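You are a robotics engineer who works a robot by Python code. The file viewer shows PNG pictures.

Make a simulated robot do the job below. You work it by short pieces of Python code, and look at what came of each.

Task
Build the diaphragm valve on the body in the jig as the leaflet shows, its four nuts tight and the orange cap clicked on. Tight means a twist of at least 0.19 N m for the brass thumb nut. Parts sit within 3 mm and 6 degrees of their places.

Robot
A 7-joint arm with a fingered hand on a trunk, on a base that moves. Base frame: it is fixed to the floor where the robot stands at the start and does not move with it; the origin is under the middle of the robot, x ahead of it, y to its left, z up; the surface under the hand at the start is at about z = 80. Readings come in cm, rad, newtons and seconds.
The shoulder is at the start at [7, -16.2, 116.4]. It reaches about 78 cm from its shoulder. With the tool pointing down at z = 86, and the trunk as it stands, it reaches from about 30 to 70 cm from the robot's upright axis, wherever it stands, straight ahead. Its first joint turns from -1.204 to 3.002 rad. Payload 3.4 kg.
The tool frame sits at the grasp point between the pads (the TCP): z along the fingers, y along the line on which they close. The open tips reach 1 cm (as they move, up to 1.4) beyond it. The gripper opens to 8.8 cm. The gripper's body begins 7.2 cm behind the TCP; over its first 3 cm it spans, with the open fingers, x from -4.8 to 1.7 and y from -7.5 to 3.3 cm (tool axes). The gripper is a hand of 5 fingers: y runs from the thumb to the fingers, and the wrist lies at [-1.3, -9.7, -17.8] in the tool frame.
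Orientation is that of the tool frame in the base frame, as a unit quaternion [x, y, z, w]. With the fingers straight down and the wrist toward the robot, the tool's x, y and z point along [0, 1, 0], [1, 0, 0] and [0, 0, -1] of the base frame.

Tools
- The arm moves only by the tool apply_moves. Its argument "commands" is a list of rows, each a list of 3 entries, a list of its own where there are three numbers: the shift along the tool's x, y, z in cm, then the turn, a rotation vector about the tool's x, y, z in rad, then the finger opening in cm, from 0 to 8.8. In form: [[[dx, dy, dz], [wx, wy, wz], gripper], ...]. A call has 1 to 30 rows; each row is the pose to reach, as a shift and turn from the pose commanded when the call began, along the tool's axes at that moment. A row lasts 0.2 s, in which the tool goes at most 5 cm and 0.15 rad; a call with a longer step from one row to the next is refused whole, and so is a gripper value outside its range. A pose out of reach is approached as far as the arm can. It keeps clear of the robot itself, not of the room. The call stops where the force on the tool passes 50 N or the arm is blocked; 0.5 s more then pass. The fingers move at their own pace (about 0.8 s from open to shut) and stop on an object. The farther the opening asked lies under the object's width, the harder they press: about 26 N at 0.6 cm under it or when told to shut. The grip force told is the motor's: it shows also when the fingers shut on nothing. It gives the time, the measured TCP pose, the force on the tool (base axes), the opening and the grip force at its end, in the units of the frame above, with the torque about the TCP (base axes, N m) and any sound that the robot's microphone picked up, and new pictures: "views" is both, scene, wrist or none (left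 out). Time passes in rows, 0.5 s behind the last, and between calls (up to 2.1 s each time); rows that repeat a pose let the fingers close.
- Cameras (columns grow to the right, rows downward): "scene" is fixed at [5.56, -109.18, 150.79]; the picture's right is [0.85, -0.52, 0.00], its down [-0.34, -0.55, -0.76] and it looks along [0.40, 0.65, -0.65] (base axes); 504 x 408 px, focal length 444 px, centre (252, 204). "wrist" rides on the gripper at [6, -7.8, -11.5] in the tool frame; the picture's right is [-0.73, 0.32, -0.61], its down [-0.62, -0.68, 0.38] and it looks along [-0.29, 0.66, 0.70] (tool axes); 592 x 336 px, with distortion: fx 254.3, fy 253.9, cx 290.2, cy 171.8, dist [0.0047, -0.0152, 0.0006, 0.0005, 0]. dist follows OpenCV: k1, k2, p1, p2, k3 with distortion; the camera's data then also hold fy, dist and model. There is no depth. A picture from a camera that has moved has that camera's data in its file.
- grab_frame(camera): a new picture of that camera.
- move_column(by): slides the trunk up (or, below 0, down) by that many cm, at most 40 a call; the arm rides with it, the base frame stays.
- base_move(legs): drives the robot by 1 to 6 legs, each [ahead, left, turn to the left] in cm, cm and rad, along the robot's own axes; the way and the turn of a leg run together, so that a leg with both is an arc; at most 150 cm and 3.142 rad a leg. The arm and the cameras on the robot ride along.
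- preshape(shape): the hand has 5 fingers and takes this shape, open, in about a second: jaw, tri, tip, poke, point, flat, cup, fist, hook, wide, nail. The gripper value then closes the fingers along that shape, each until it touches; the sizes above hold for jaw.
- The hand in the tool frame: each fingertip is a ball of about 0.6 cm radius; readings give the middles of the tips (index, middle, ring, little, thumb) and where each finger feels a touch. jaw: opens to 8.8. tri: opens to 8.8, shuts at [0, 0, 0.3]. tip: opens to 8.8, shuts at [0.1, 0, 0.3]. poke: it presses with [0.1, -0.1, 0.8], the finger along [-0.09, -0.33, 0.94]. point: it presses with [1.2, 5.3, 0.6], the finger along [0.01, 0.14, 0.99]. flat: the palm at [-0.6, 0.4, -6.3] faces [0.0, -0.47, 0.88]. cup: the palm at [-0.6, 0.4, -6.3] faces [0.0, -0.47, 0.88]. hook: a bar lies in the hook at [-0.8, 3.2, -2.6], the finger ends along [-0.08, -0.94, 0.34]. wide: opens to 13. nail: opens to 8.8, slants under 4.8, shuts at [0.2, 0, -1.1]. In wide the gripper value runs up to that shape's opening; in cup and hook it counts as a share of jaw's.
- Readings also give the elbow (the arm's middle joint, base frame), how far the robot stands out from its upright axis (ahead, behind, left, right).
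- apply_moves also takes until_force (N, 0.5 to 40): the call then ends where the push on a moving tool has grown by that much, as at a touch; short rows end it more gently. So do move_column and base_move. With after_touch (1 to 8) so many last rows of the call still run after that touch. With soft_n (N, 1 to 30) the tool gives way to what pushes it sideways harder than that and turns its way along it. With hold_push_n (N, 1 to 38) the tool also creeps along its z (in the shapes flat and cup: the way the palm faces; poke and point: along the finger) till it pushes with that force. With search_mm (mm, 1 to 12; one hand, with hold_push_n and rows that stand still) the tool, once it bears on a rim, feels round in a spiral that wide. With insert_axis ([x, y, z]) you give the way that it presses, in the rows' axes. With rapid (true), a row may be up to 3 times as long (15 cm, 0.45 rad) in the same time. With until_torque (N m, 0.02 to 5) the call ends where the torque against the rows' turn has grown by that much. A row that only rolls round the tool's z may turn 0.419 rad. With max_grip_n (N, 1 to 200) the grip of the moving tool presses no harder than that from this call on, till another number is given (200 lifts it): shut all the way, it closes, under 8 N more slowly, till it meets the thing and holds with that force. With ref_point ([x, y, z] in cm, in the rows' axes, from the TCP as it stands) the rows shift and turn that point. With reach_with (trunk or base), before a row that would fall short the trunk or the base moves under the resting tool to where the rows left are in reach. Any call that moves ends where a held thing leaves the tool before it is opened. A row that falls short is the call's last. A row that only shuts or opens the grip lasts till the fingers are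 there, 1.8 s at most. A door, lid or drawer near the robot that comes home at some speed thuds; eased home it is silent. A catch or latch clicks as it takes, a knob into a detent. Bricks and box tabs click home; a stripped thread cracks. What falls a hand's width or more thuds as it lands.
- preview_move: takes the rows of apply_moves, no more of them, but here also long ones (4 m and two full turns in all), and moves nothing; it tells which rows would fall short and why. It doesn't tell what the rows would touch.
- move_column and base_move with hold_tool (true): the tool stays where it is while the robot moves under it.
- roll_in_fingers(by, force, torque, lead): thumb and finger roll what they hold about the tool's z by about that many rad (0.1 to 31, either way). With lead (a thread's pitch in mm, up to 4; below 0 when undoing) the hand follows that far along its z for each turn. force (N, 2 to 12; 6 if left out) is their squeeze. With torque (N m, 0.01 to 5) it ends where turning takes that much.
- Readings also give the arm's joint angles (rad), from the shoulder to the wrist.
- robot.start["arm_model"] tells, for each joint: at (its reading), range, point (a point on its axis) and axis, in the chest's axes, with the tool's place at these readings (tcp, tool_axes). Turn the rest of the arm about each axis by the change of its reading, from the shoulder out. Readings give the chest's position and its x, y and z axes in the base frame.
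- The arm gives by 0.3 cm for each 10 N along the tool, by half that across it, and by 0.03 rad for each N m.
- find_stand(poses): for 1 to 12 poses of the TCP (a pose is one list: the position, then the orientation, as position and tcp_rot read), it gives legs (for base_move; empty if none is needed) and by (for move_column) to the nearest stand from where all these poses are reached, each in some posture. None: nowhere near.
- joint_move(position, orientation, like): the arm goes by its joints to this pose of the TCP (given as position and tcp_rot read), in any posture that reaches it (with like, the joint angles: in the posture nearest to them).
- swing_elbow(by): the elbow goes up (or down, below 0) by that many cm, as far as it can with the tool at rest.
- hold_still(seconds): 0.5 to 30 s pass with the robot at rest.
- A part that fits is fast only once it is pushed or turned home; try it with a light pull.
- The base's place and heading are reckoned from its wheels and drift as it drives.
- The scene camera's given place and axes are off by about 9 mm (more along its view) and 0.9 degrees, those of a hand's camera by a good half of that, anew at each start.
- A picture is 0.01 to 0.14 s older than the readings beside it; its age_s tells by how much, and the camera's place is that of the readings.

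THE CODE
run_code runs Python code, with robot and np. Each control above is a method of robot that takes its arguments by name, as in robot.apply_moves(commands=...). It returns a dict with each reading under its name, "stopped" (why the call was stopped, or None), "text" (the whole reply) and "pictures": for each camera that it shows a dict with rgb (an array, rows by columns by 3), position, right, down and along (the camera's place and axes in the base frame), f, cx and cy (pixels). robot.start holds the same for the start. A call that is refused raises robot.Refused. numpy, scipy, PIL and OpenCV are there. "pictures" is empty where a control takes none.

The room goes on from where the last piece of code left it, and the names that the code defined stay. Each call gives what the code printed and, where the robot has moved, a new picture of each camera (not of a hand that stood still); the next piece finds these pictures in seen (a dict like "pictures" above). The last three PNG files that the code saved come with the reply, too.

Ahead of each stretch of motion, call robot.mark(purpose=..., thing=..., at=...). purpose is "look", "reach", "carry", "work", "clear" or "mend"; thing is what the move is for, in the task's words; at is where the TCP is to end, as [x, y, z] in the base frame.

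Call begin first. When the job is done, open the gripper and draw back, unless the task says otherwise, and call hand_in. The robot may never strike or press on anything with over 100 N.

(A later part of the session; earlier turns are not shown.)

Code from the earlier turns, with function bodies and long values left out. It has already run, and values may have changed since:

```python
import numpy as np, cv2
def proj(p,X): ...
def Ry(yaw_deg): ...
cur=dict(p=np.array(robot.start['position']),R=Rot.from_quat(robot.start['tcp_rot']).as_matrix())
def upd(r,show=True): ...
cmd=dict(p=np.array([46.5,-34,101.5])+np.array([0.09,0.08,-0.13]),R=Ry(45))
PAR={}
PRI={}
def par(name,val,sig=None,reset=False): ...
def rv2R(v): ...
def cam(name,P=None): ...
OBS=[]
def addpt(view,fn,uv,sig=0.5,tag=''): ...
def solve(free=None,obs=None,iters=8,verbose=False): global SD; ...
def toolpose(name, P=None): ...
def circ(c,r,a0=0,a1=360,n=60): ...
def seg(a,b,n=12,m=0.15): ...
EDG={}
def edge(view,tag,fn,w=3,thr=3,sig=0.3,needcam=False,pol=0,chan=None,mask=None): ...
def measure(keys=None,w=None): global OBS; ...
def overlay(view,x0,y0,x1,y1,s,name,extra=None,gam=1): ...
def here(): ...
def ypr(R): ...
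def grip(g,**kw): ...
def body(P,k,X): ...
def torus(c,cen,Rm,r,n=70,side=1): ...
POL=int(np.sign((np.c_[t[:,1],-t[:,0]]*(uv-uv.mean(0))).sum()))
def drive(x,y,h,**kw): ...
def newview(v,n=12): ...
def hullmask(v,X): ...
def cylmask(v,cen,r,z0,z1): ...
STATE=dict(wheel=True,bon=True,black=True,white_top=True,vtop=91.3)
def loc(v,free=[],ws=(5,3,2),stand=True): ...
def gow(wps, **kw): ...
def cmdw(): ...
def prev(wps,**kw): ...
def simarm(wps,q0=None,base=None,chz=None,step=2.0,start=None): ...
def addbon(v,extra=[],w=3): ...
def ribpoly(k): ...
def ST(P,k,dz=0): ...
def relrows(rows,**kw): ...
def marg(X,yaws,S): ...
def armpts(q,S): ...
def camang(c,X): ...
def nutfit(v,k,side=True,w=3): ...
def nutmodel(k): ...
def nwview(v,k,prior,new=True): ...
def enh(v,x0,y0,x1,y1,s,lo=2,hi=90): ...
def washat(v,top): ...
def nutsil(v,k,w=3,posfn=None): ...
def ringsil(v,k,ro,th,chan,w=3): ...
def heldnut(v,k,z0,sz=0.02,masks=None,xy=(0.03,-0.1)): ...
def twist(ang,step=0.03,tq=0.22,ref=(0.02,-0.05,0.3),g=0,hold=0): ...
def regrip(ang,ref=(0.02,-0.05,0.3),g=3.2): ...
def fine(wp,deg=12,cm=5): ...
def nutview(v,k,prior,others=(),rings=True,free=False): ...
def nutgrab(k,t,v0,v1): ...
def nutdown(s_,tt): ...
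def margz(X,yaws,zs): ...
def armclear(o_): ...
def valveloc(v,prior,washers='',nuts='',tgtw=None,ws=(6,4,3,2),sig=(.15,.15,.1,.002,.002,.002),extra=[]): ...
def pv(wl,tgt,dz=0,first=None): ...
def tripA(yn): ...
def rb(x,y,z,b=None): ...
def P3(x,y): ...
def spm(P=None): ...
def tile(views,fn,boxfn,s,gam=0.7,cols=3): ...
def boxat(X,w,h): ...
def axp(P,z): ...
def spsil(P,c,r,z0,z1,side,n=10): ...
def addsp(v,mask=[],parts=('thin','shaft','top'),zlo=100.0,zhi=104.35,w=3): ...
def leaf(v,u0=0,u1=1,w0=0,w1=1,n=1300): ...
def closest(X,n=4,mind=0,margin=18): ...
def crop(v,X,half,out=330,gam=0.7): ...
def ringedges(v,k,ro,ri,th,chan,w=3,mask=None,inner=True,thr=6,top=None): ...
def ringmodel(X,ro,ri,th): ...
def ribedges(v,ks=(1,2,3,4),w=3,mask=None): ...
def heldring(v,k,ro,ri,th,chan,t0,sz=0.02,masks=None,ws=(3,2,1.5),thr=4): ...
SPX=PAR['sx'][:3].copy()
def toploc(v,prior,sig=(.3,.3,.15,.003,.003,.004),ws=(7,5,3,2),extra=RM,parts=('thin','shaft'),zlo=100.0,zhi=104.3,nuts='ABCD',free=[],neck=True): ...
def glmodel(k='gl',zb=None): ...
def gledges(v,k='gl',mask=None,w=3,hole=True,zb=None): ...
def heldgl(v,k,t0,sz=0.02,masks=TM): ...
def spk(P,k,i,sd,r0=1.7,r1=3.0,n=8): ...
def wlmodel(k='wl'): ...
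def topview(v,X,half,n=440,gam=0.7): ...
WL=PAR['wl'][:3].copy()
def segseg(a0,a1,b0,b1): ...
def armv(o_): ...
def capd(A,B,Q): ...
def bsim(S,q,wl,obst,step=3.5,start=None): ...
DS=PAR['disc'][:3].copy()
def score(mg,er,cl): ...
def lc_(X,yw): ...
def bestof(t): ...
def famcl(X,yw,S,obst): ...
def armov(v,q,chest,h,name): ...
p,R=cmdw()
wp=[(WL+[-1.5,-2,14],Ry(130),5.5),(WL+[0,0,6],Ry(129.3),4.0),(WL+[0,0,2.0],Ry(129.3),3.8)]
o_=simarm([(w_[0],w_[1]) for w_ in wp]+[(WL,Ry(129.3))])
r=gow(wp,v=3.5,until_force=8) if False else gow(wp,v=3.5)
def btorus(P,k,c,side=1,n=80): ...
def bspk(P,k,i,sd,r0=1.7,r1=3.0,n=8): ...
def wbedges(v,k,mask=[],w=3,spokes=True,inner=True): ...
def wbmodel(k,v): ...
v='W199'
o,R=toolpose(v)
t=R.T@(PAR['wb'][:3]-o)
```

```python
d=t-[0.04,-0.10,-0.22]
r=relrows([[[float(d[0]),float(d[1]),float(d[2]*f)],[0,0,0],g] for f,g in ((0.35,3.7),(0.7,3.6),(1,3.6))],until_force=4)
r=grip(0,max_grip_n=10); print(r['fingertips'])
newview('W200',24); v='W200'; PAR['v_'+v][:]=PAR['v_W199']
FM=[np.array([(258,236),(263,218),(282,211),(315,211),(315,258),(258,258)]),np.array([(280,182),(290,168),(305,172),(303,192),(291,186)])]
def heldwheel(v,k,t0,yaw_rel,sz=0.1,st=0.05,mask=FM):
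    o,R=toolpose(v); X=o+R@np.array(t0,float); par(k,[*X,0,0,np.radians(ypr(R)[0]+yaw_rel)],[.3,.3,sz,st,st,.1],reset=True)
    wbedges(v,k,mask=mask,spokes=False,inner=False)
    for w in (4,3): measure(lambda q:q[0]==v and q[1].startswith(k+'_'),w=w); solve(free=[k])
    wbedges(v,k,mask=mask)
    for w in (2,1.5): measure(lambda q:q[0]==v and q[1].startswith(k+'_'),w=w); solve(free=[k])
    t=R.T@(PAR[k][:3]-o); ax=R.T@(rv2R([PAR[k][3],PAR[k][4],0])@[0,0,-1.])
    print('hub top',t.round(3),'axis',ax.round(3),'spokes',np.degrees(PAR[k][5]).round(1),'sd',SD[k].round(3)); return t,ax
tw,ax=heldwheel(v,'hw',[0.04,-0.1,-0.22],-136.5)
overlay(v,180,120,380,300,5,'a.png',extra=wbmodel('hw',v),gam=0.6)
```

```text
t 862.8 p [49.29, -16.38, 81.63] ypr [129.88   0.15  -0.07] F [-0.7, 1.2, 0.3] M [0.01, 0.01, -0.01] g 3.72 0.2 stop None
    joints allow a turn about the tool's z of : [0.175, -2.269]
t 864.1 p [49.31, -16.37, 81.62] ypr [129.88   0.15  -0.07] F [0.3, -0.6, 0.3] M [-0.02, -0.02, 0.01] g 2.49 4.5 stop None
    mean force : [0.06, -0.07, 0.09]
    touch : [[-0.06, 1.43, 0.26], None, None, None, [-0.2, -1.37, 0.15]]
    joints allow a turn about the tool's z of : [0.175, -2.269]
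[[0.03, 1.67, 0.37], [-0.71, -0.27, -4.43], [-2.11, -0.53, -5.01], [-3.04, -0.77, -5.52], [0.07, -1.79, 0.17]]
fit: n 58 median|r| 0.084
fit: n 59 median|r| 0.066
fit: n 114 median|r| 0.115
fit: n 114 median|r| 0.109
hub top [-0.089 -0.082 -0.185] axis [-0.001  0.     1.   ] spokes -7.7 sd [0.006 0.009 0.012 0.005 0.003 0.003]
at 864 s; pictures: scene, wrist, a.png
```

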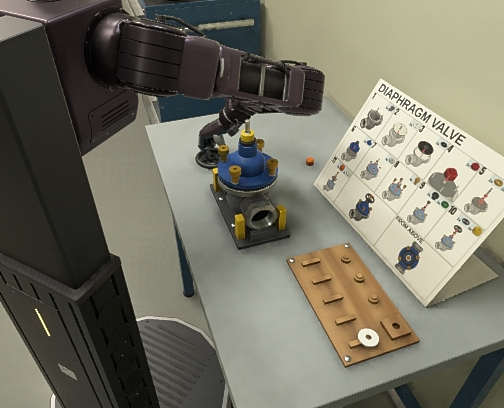

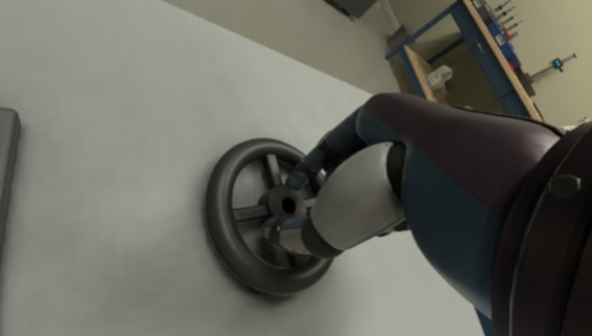

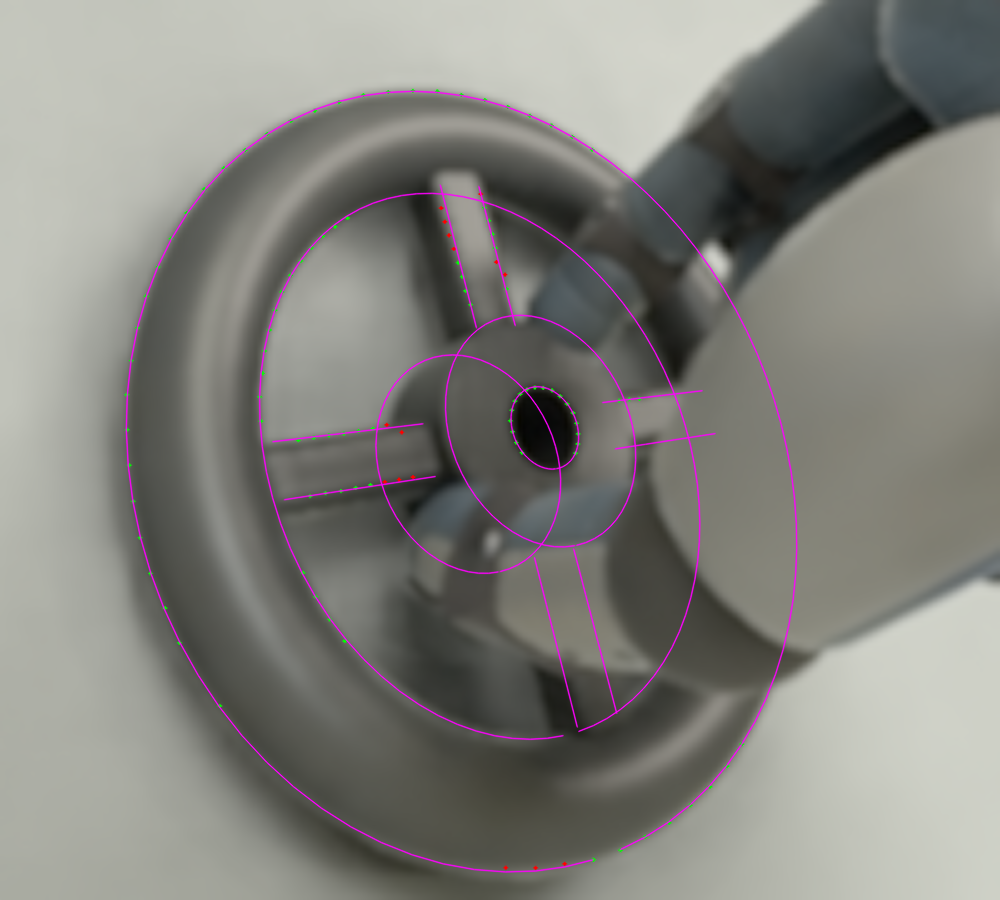

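```python
p,R=cmdw(); yq=125.1
robot.mark(purpose='carry',thing='handwheel',at=[46.9,-39.3,103.0])
tgt_=SPX-Ry(yq)@tw+[0,0,1.38+1.0]+[0,-0.1,0.05]
wp=[(p+[0,0,0.6],R,0),(p+[0,0,5],R,0),(np.array([48.5,-19,100.]),Ry(128),0),(tgt_+[1,9,0.8],Ry(yq),0),(tgt_+[0,1.5,0.6],Ry(yq),0),(tgt_,Ry(yq),0)]
r=gow(wp,v=3.0,rnd=2.5); print(r['fingertips'])
newview('W201',24); v='W201'
tw2,ax=heldwheel(v,'hw2',tw,-136.9)
overlay(v,110,120,380,336,4,'a.png',extra=wbmodel('hw2',v)+spm()[:3]+sum([nutmodel('n'+k)[:2] for k in 'ABCD'],[]),gam=0.6)
```

```text
t 868.1 p [46.83, -39.4, 106.84] ypr [125.53  -0.03   0.11] F [-1.0, 0.1, -0.9] M [0.01, 0.0, 0.0] g 2.2 9.7 stop None
    touch : [[-0.07, 1.43, 0.33], None, None, None, [-0.06, -1.35, 0.21]]
    joints allow a turn about the tool's z of : [0.349, -2.793]
[[0.03, 1.67, 0.37], [-0.72, -0.23, -4.92], [-2.08, -0.22, -5.41], [-3.17, -0.51, -5.88], [0.06, -1.64, 0.24]]
fit: n 72 median|r| 0.138
fit: n 70 median|r| 0.16
fit: n 138 median|r| 0.207
fit: n 133 median|r| 0.202
hub top [-0.22  -0.077 -0.143] axis [ 0.037 -0.009  0.999] spokes -12.1 sd [0.004 0.008 0.011 0.005 0.003 0.005]
at 868 s; pictures: scene, wrist, a.png
```

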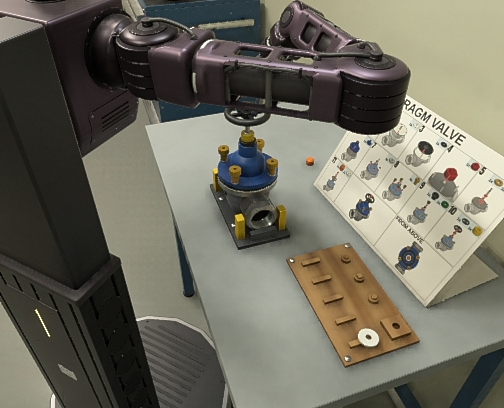

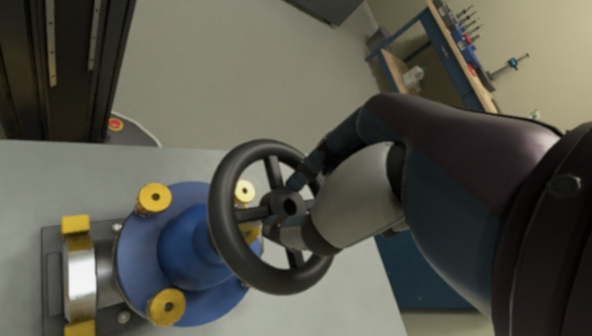

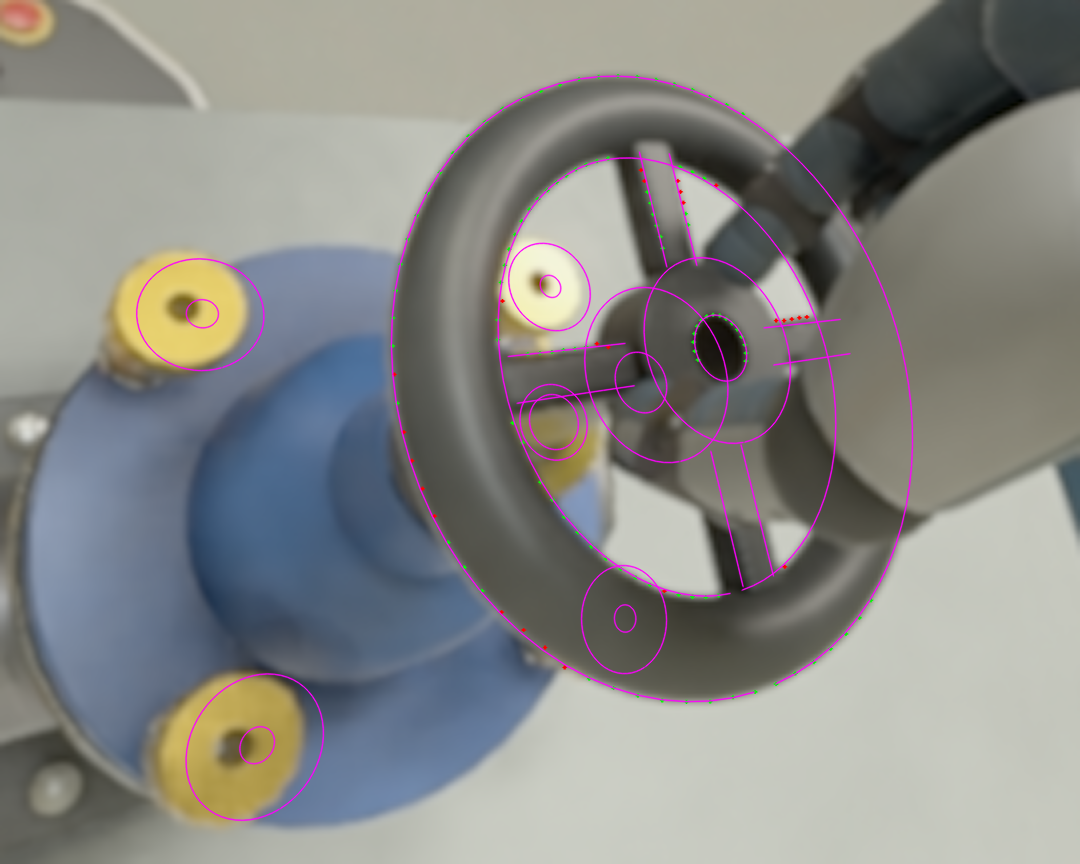

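```python
v='W201'
def wheelmask(v,k):
    c=cam(v); uo=proj(c,btorus(PAR,k,c)); ui=proj(c,btorus(PAR,k,c,-1)); ce=uo.mean(0)
    uo=ce+(uo-ce)*1.03; ui=ui.mean(0)+(ui-ui.mean(0))*0.96
    ms=[np.r_[uo[i:i+22],ui[i:i+22][::-1]] for i in (0,20,40)]+[np.r_[uo[60:],uo[:2],ui[:2][::-1],ui[60:][::-1]]]
    ms.append(hullmask(v,np.r_[body(PAR,k,circ([0,0,0],1.55,n=16)),body(PAR,k,circ([0,0,-1.4],1.55,n=16))]))
    for i in range(4):
        a=i*np.pi/2; d=np.array([np.cos(a),np.sin(a),0]); nn=np.array([-d[1],d[0],0])
        ms.append(hullmask(v,body(PAR,k,np.array([d*r_+nn*s_+[0,0,z_] for r_ in (1.2,3.6) for s_ in (-0.45,0.45) for z_ in (-0.35,-1.05)]))))
    return ms
STATE['wheel']=False; STATE['ztop']=101.8
WM=wheelmask(v,'hw2')
keepw=[o_ for o_ in OBS if o_['view']==v]; OBS[:]=[o_ for o_ in OBS if o_['view']!=v]
for k in [k for k in EDG if k[0]==v]: del EDG[k]
def P4(x,y): return (110+(x+0.5)/4-0.5,120+(y+0.5)/4-0.5)
PRI['v_'+v]=(np.zeros(6),np.array([.4,.4,.12,.003,.003,.004]))
for k,uv in (('nD',P4(183,307)),('nA',P4(541,283)),('nC',P4(234,748))): addpt(v,(lambda P,k=k:P[k][:3][None]),uv,sig=0.7,tag='pt'+k)
solve(free=['v_'+v]); pr=PAR['v_'+v].copy(); OBS[:]=[o_ for o_ in OBS if o_['view']!=v]
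o,R=toploc(v,pr,sig=(.2,.2,.1,.003,.003,.004),ws=(4,3,2,2),extra=WM,parts=(),nuts='ACD')
s_=R.T@(SPX-o); sh_=R.T@(PAR['sx'][3:]-o); print(s_,sh_,ypr(R))
tw2,ax=heldwheel(v,'hw2',tw2,-136.9)
overlay(v,110,120,380,336,4,'a.png',extra=wbmodel('hw2',v)+spm()[:3]+sum([nutmodel('n'+k)[:2] for k in 'ABCD'],[])+ringmodel([46.51,-39.5,101.73],1.4,0.72,1.58),gam=0.6)
```

```text
fit: n 6 median|r| 0.326
fit: n 199 median|r| 0.168
fit: n 199 median|r| 0.168
fit: n 198 median|r| 0.162
fit: n 198 median|r| 0.162
v_W201 [ 0.2684  0.5486 -0.0659 -0.0088  0.0029  0.0046] +- [0.031 0.025 0.015 0.001 0.001 0.001]
[ 0.08913392 -0.15368013  2.050715  ] [ 0.08125959 -0.16813613  4.88595269] [125.2    0.2    0.55]
fit: n 69 median|r| 0.134
fit: n 70 median|r| 0.157
fit: n 138 median|r| 0.206
fit: n 133 median|r| 0.204
hub top [-0.219 -0.078 -0.142] axis [ 0.037 -0.009  0.999] spokes -11.9 sd [0.004 0.008 0.011 0.005 0.003 0.005]
at 868 s; pictures: a.png
```

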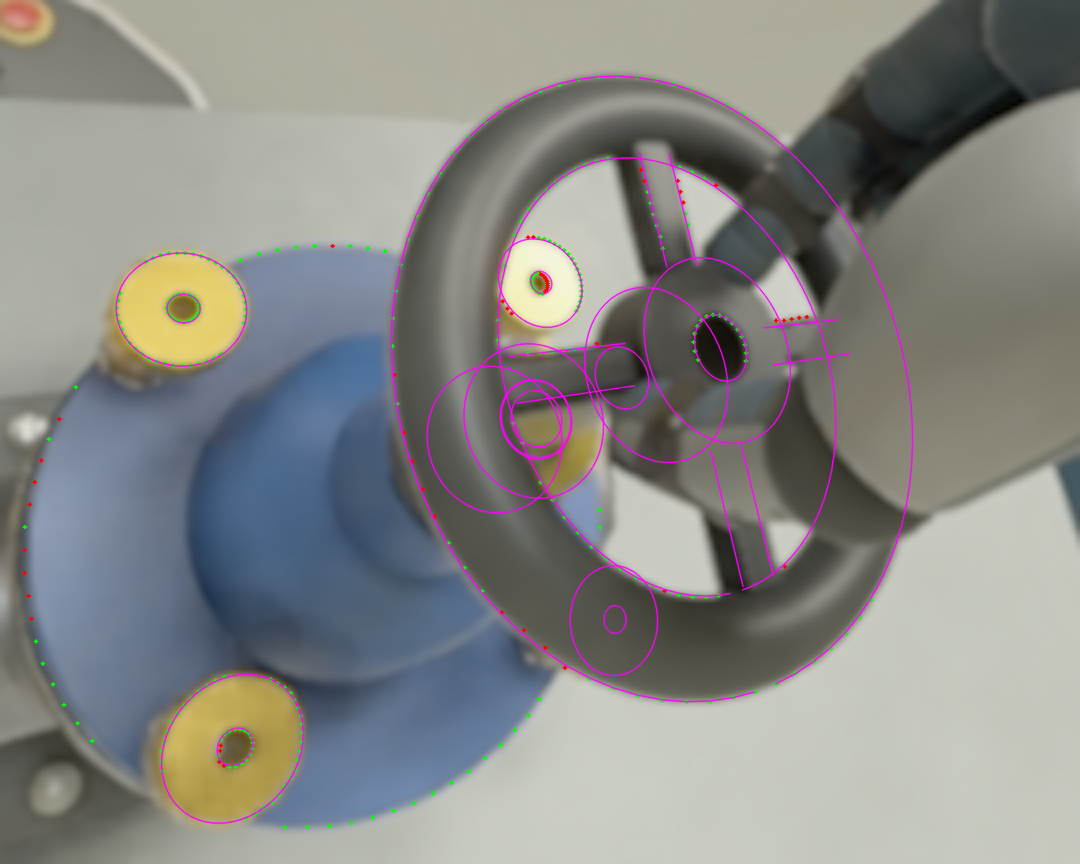

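```python
def alignrow(t,ax,h,s_,sax,gap,frac=1.0,rot=True):
    hb=t+h*ax; w=np.cross(ax,sax)*(frac if rot else 0); tg=s_-sax*gap; d=tg-rv2R(w)@hb
    return d,w
sax=(sh_-s_)/np.linalg.norm(sh_-s_)
d,w=alignrow(tw2,ax,1.38,s_,sax,0.22); print(d,w)
r=relrows([[[float(d[0]*f),float(d[1]*f),float(d[2]*g_)],[float(x*f) for x in w],0] for f,g_ in ((0.7,0.4),(1,1))],until_force=2.5)
def wheellook(v,prior,t0,k):
    newview(v,24); PAR['v_'+v][:]=prior
    t,ax=heldwheel(v,k,t0,-136.9); WM=wheelmask(v,k)
    OBS[:]=[o_ for o_ in OBS if o_['view']!=v]
    for q in [q for q in EDG if q[0]==v]: del EDG[q]
    o,R=toploc(v,prior,sig=(.15,.15,.1,.002,.002,.003),ws=(5,3,2,2),extra=WM,parts=(),nuts='ACD')
    t,ax=heldwheel(v,k,t,-136.9)
    s_=R.T@(SPX-o); sh_=R.T@(PAR['sx'][3:]-o); sax=(sh_-s_)/np.linalg.norm(sh_-s_)
    print('spindle top',s_.round(3),'axis',sax.round(3),'hub bottom',(t+1.38*ax).round(3),'world hub top',PAR[k][:3].round(2))
    overlay(v,110,120,380,336,4,'a.png',extra=wbmodel(k,v)+spm()[:3]+sum([nutmodel('n'+q)[:2] for q in 'ABCD'],[])+ringmodel([46.51,-39.5,101.73],1.4,0.72,1.58),gam=0.6)
    return t,ax,s_,sax
tw3,ax,s_,sax=wheellook('W202',PAR['v_W201'].copy(),tw2,'hw3')
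```

```text
[ 0.30633449 -0.06700805  0.60105482] [-0.00376701 -0.03985163 -0.00021365]
t 868.9 p [46.71, -39.79, 106.19] ypr [125.53  -0.1   -2.32] F [0.3, 0.1, -1.1] M [-0.03, -0.02, 0.0] g 2.2 9.9 stop None
    touch : [[-0.02, 1.43, 0.31], None, None, None, [-0.24, -1.33, 0.2]]
    joints allow a turn about the tool's z of : [0.349, -2.618]
fit: n 69 median|r| 0.145
fit: n 70 median|r| 0.155
fit: n 125 median|r| 0.199
fit: n 133 median|r| 0.157
hub top [-0.215 -0.061 -0.118] axis [ 0.047 -0.027  0.999] spokes -7.0 sd [0.004 0.008 0.011 0.005 0.003 0.004]
fit: n 193 median|r| 0.158
fit: n 191 median|r| 0.163
fit: n 191 median|r| 0.162
fit: n 191 median|r| 0.162
v_W202 [ 0.347   0.5142  0.0223 -0.0103  0.0026  0.0049] +- [0.027 0.022 0.015 0.001 0.001 0.001]
fit: n 69 median|r| 0.153
fit: n 70 median|r| 0.15
fit: n 124 median|r| 0.202
fit: n 133 median|r| 0.156
hub top [-0.215 -0.061 -0.117] axis [ 0.047 -0.027  0.999] spokes -7.0 sd [0.004 0.008 0.011 0.005 0.003 0.004]
spindle top [-0.088 -0.037  1.49 ] axis [ 0.038 -0.006  0.999] hub bottom [-0.15  -0.098  1.261] world hub top [ 46.58 -39.45 106.2 ]
at 869 s; pictures: scene, wrist, a.png
```

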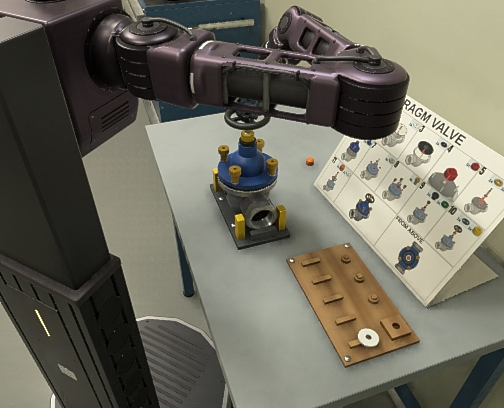

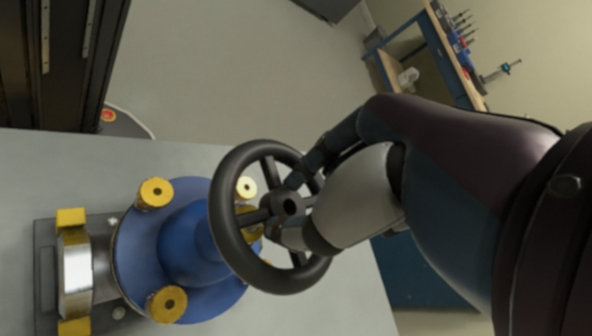

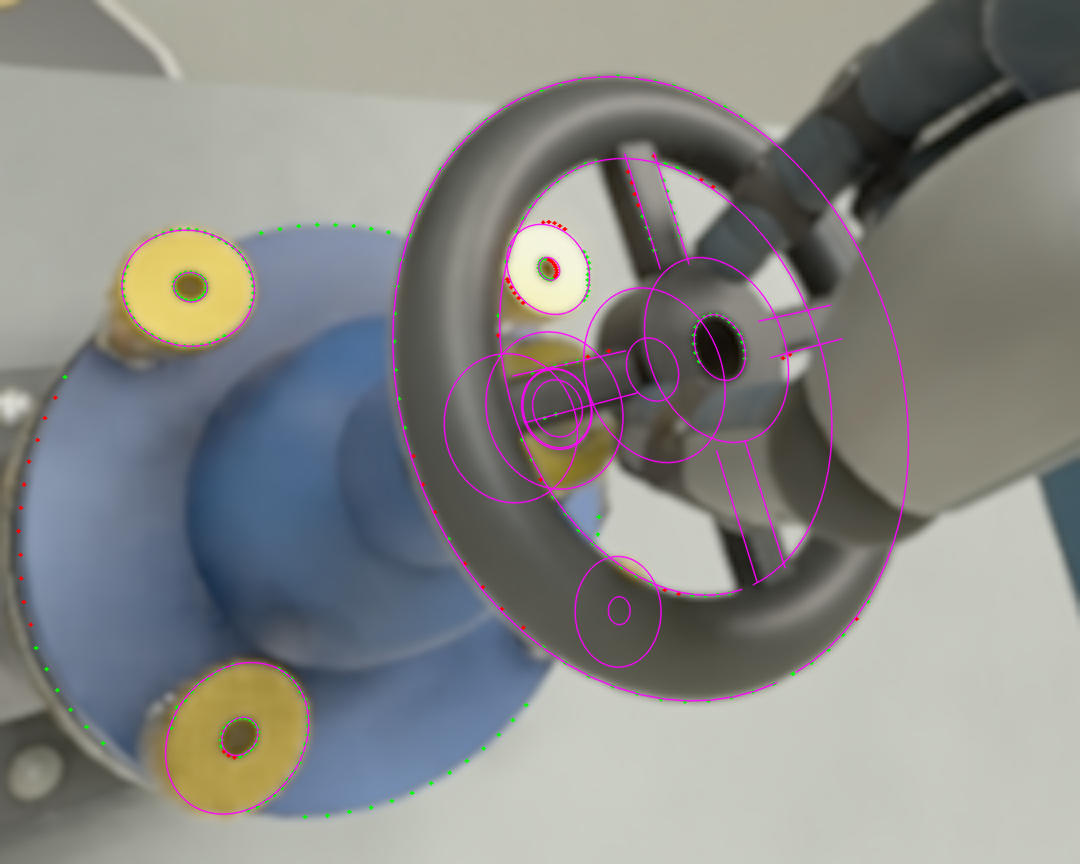

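```python
d,w=alignrow(tw3,ax,1.38,s_,sax,0.12,frac=0.7); print(d,w)
rows=[[[float(x) for x in d+sax*z],[float(x) for x in w],0] for z in (0,0.12,0.24,0.38,0.55)]
r=relrows(rows,until_force=2.5); print(r['fingertips'])
tw4,ax,s_,sax=wheellook('W203',PAR['v_W202'].copy(),tw3,'hw4')
```

```text
[0.06524215 0.04376902 0.10858266] [-0.0144185  -0.00650783  0.00050377]
t 870.5 p [46.5, -39.68, 105.5] ypr [125.56  -1.23  -2.56] F [1.0, -0.6, -0.5] M [0.01, -0.02, -0.02] g 2.2 9.8 stop None
    touch : [[-0.01, 1.25, 0.34], None, None, None, [-0.11, -1.34, 0.38]]
    joints allow a turn about the tool's z of : [0.349, -2.618]
[[0.07, 1.54, 0.35], [-0.72, -0.23, -4.92], [-2.08, -0.22, -5.41], [-3.17, -0.51, -5.88], [0.1, -1.74, 0.21]]
fit: n 70 median|r| 0.142
fit: n 70 median|r| 0.139
fit: n 134 median|r| 0.166
fit: n 130 median|r| 0.175
hub top [-0.169 -0.093 -0.115] axis [ 0.045 -0.023  0.999] spokes -9.2 sd [0.004 0.008 0.011 0.004 0.003 0.004]
fit: n 187 median|r| 0.246
fit: n 191 median|r| 0.167
fit: n 191 median|r| 0.162
fit: n 191 median|r| 0.162
v_W203 [ 0.1665  0.4426 -0.1481 -0.0088  0.0026  0.007 ] +- [0.025 0.021 0.014 0.001 0.001 0.001]
fit: n 70 median|r| 0.143
fit: n 70 median|r| 0.145
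fit: n 132 median|r| 0.178
fit: n 131 median|r| 0.166
hub top [-0.168 -0.094 -0.116] axis [ 0.045 -0.023  0.999] spokes -9.1 sd [0.004 0.008 0.011 0.004 0.003 0.004]
spindle top [-0.252 -0.17   0.81 ] axis [ 0.046 -0.024  0.999] hub bottom [-0.106 -0.126  1.263] world hub top [ 46.37 -39.49 105.51]
at 871 s; pictures: scene, wrist, a.png
```

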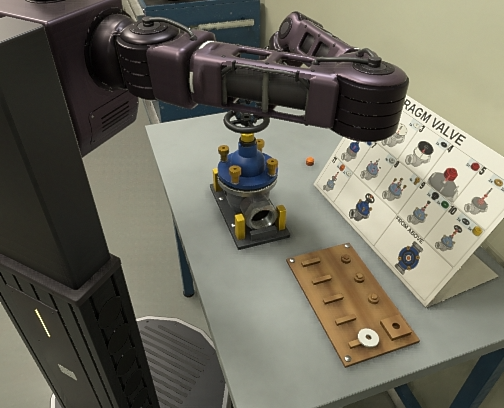

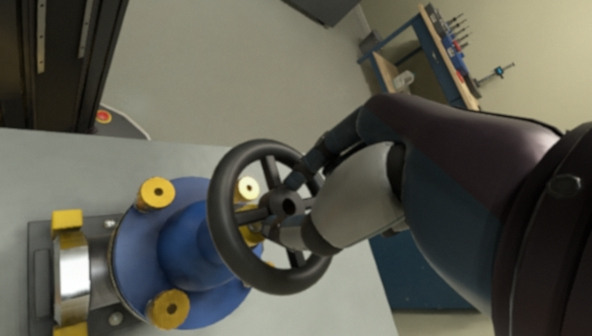

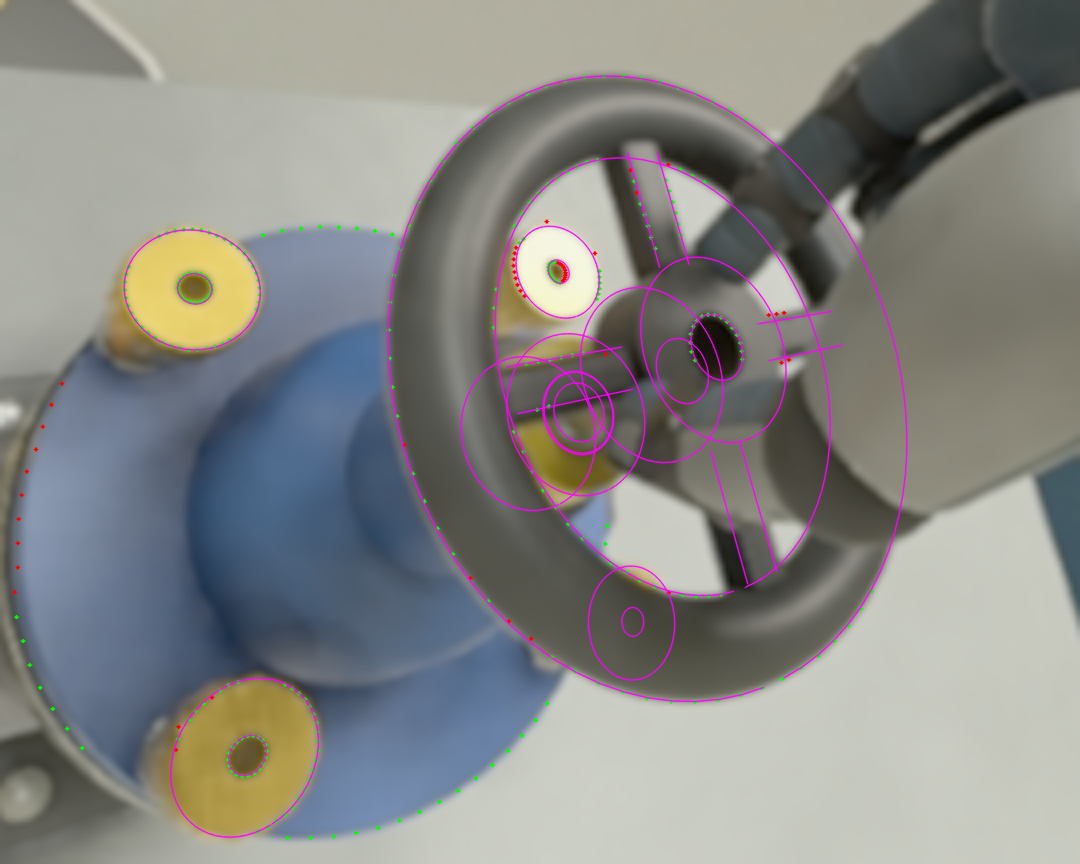

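```python
base_=np.array([-0.09,-0.04,0.0]); wz=np.radians(2.6)*sax
rows=[]
for z,f in ((0.3,0.2),(0.7,0.4),(1.2,0.7),(1.7,1),(2.1,1),(2.3,1),(2.45,1),(2.6,1)):
    d=tw4+base_+sax*z-rv2R(wz*f)@tw4; rows.append([[float(x) for x in d],[float(x) for x in wz*f],0])
r=relrows(rows,until_force=3.5); print(r['fingertips'])
tw5,ax,s_,sax=wheellook('W204',PAR['v_W203'].copy(),tw4,'hw5')
```

```text
t 873.0 p [46.7, -39.81, 103.32] ypr [123.02  -1.22  -2.75] F [-0.5, 0.3, 0.5] M [0.03, -0.02, 0.0] g 2.15 10.5 stop stopped in row 8: the force on the tool changed by as much as was asked; the commanded pose now lies on the row's line, as far along as the tool got
    touch : [[-0.07, 1.29, 0.31], None, None, None, [0.1, -1.34, 0.34]]
    joints allow a turn about the tool's z of : [0.349, -2.793]
    stopped in row 8 : the force on the tool changed by as much as was asked; the commanded pose now lies on the row's line, as far along as the tool got
[[0.07, 1.54, 0.35], [-0.72, -0.23, -4.92], [-2.08, -0.22, -5.41], [-3.17, -0.51, -5.88], [0.22, -1.74, 0.15]]
fit: n 63 median|r| 0.115
fit: n 63 median|r| 0.108
fit: n 125 median|r| 0.183
fit: n 113 median|r| 0.154
hub top [-0.119 -0.11  -0.136] axis [ 0.054 -0.02   0.998] spokes -16.1 sd [0.005 0.009 0.012 0.004 0.003 0.005]
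fit: n 179 median|r| 0.203
fit: n 181 median|r| 0.174
fit: n 175 median|r| 0.165
fit: n 175 median|r| 0.165
v_W204 [ 0.1841  0.4685 -0.1102 -0.005   0.0022  0.0065] +- [0.022 0.019 0.012 0.001 0.001 0.001]
fit: n 63 median|r| 0.113
fit: n 64 median|r| 0.105
fit: n 125 median|r| 0.173
fit: n 114 median|r| 0.159
hub top [-0.119 -0.111 -0.138] axis [ 0.054 -0.021  0.998] spokes -16.1 sd [0.005 0.009 0.012 0.004 0.003 0.005]
spindle top [-0.216 -0.023 -1.423] axis [ 0.05  -0.028  0.998] hub bottom [-0.043 -0.139  1.24 ] world hub top [ 46.51 -39.55 103.29]
at 873 s; pictures: scene, wrist, a.png
```

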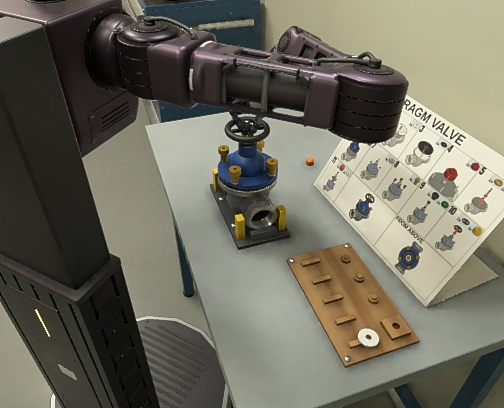

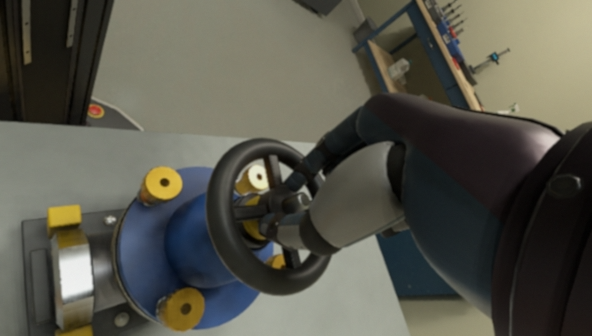

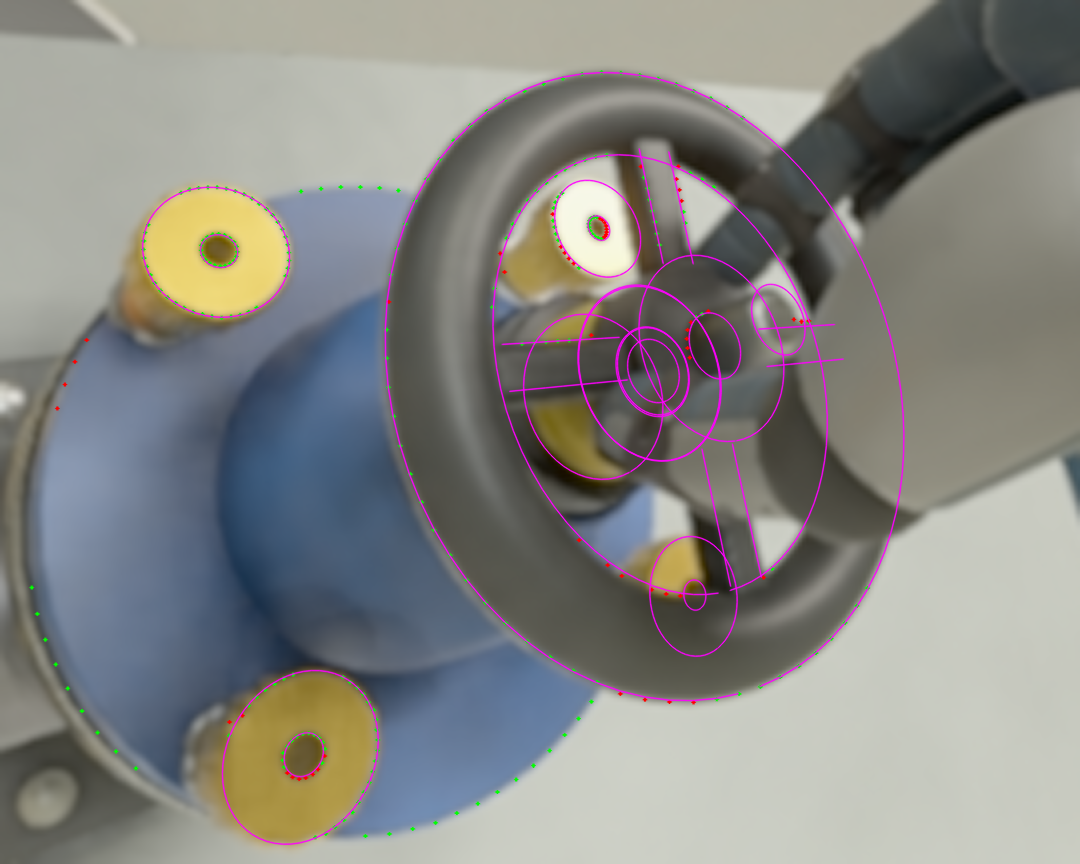

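```python
robot.mark(purpose='work',thing='handwheel',at=[46.7,-39.8,103.2])
wz=-np.radians(4.2)*sax; rows=[]
for f in (0.5,1,1):
    d=tw5-rv2R(wz*f)@tw5; rows.append([[float(x) for x in d],[float(x) for x in wz*f],0])
r=relrows(rows,hold_push_n=3); print(r['fingertips'])
tw6,ax,s_,sax=wheellook('W205',PAR['v_W204'].copy(),tw5,'hw6')
```

```text
t 873.7 p [46.68, -39.83, 103.3] ypr [127.01  -1.34  -2.86] F [-0.1, 0.2, 0.8] M [0.01, -0.02, -0.01] g 2.15 10.1 stop None
    touch : [[-0.18, 1.31, 0.29], None, None, None, [0.01, -1.21, 0.25]]
    joints allow a turn about the tool's z of : [0.349, -2.618]
[[0.04, 1.59, 0.31], [-0.72, -0.23, -4.92], [-2.08, -0.22, -5.41], [-3.17, -0.51, -5.88], [0.22, -1.74, 0.15]]
fit: n 65 median|r| 0.118
fit: n 64 median|r| 0.113
fit: n 130 median|r| 0.188
fit: n 115 median|r| 0.157
hub top [-0.14  -0.113 -0.164] axis [ 0.046 -0.023  0.999] spokes -12.3 sd [0.005 0.009 0.012 0.005 0.003 0.005]
fit: n 180 median|r| 0.181
fit: n 181 median|r| 0.19
fit: n 175 median|r| 0.183
fit: n 174 median|r| 0.181
v_W205 [ 0.2521  0.378  -0.1088 -0.0039  0.003   0.0056] +- [0.022 0.019 0.013 0.001 0.001 0.001]
fit: n 65 median|r| 0.112
fit: n 64 median|r| 0.112
fit: n 130 median|r| 0.187
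fit: n 115 median|r| 0.155
hub top [-0.14  -0.113 -0.165] axis [ 0.046 -0.023  0.999] spokes -12.4 sd [0.005 0.009 0.012 0.005 0.003 0.005]
spindle top [-0.239 -0.023 -1.446] axis [ 0.052 -0.031  0.998] hub bottom [-0.077 -0.145  1.213] world hub top [ 46.51 -39.55 103.3 ]
at 874 s; pictures: scene, wrist, a.png
```

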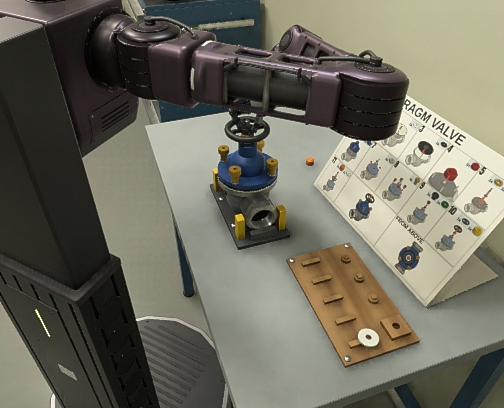

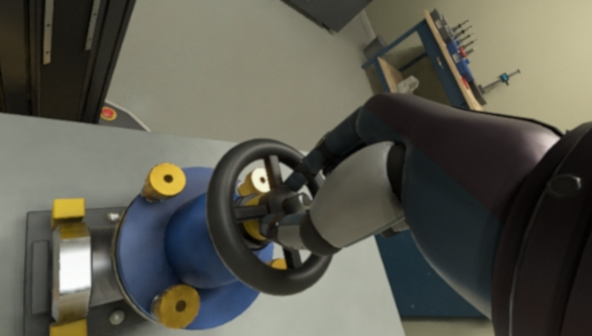

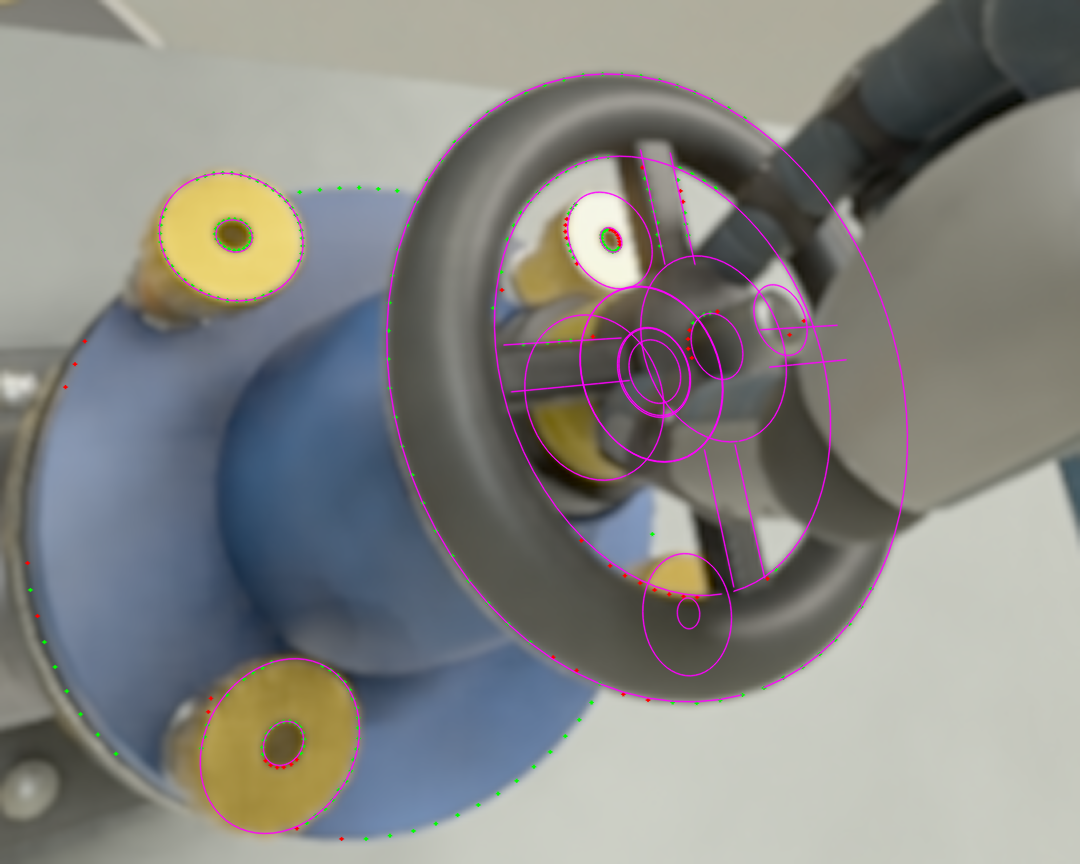

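```python
robot.mark(purpose='clear',thing='handwheel',at=[46.7,-39.8,107])
r=grip(3.5)
tw7,ax,s_,sax=wheellook('W206',PAR['v_W205'].copy(),tw6,'hw7')
print(PAR['hw7'])
```

```text
t 875.1 p [46.61, -39.58, 103.19] ypr [127.01  -1.34  -2.86] F [0.9, 0.1, 0.1] M [0.02, -0.05, 0.02] g 3.52 0.1 stop None
    mean force : [0.03, -0.13, 0.54]
    joints allow a turn about the tool's z of : [0.349, -2.618]
fit: n 65 median|r| 0.135
fit: n 66 median|r| 0.131
fit: n 128 median|r| 0.175
fit: n 120 median|r| 0.171
hub top [-0.099 -0.131 -0.276] axis [ 0.043 -0.023  0.999] spokes -12.5 sd [0.005 0.009 0.012 0.005 0.003 0.004]
fit: n 173 median|r| 0.18
fit: n 179 median|r| 0.152
fit: n 173 median|r| 0.146
fit: n 173 median|r| 0.146
v_W206 [ 0.2698  0.5132 -0.1534 -0.002   0.0028  0.0049] +- [0.021 0.018 0.013 0.001 0.001 0.001]
fit: n 67 median|r| 0.141
fit: n 66 median|r| 0.138
fit: n 128 median|r| 0.176
fit: n 120 median|r| 0.169
hub top [-0.098 -0.132 -0.279] axis [ 0.043 -0.023  0.999] spokes -12.6 sd [0.005 0.009 0.012 0.005 0.003 0.004]
spindle top [-0.216 -0.024 -1.557] axis [ 0.051 -0.031  0.998] hub bottom [-0.039 -0.164  1.099] world hub top [ 46.51 -39.58 103.3 ]
[ 46.50557074 -39.57549469 103.30089455   0.00063638  -0.00086777  -0.21932574]
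at 875 s; pictures: scene, wrist, a.png
```

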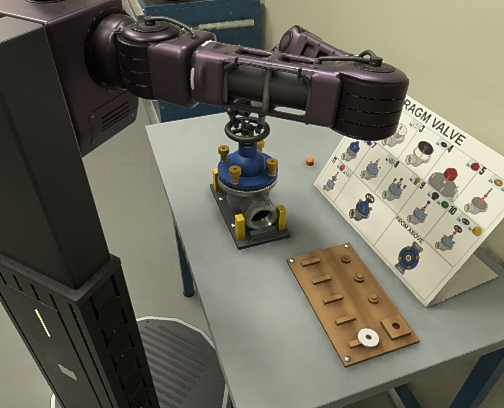

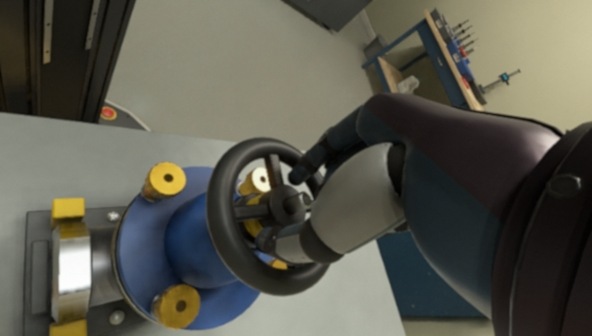

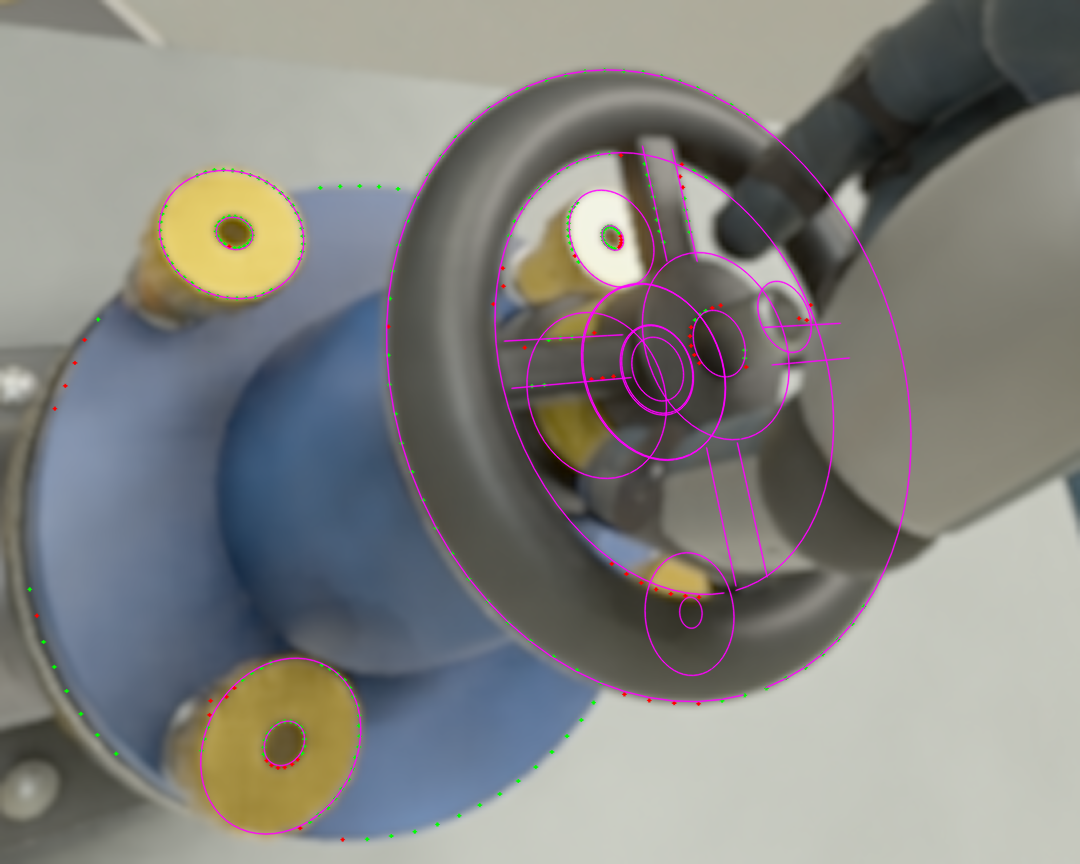

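```python
PAR['wo']=PAR['hw7'].copy(); PRI['wo']=(PAR['wo'].copy(),np.array([.05,.05,.05,.01,.01,.05]))
p,R=cmdw(); print(p,ypr(R))
robot.mark(purpose='reach',thing='white disc',at=[46.5,-81.7,82.2])
offD=np.array([-0.25,-0.4,0.0]); yd=70
wp=[(p+[0,0,1.8],R,3.5),(p+[0,0,3.8],Ry(126),3.8),(p+[1,-9,3.6],Ry(118),4.2),(DS+[1,10,12],Ry(80),4.8),(DS+offD+[0,0,4.5],Ry(yd),5.2)]
print(prev(fine(wp+[(DS,Ry(yd),4)],20))[:150])
r=gow(wp,v=4.0,rnd=1.5)
r=upd(robot.preshape(shape='tri')); cur['g']=r['grip_width']
newview('W207',24); v='W207'
overlay(v,100,60,400,336,4,'a.png',extra=ringmodel(DS,1.83,0.52,0.43)+[ribpoly(i) for i in (1,2,3,4)])
```

```text
[ 46.16608157 -40.03202323 103.3       ] [126.72  -1.06  -2.63]
every row is in reach
fingertips at the last pose, as now bent (base frame): [[48.0, -78.8, 81.7], [47.8, -81.6, 86.0], [49.0, -82.3, 86.8], [50.0, -8
t 878.4 p [46.86, -81.51, 86.41] ypr [70.55 -0.21  0.15] F [-0.2, 0.4, 0.7] M [0.03, 0.03, 0.02] g 5.18 0.1 stop None
    joints allow a turn about the tool's z of : [1.92, -0.524]
t 879.3 p [46.85, -81.51, 86.43] ypr [70.55  0.02  0.11] F [-0.3, -0.3, 0.9] M [-0.02, 0.0, 0.02] g 7.77 0.2 stop None
at 881 s; pictures: scene, wrist, a.png
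```

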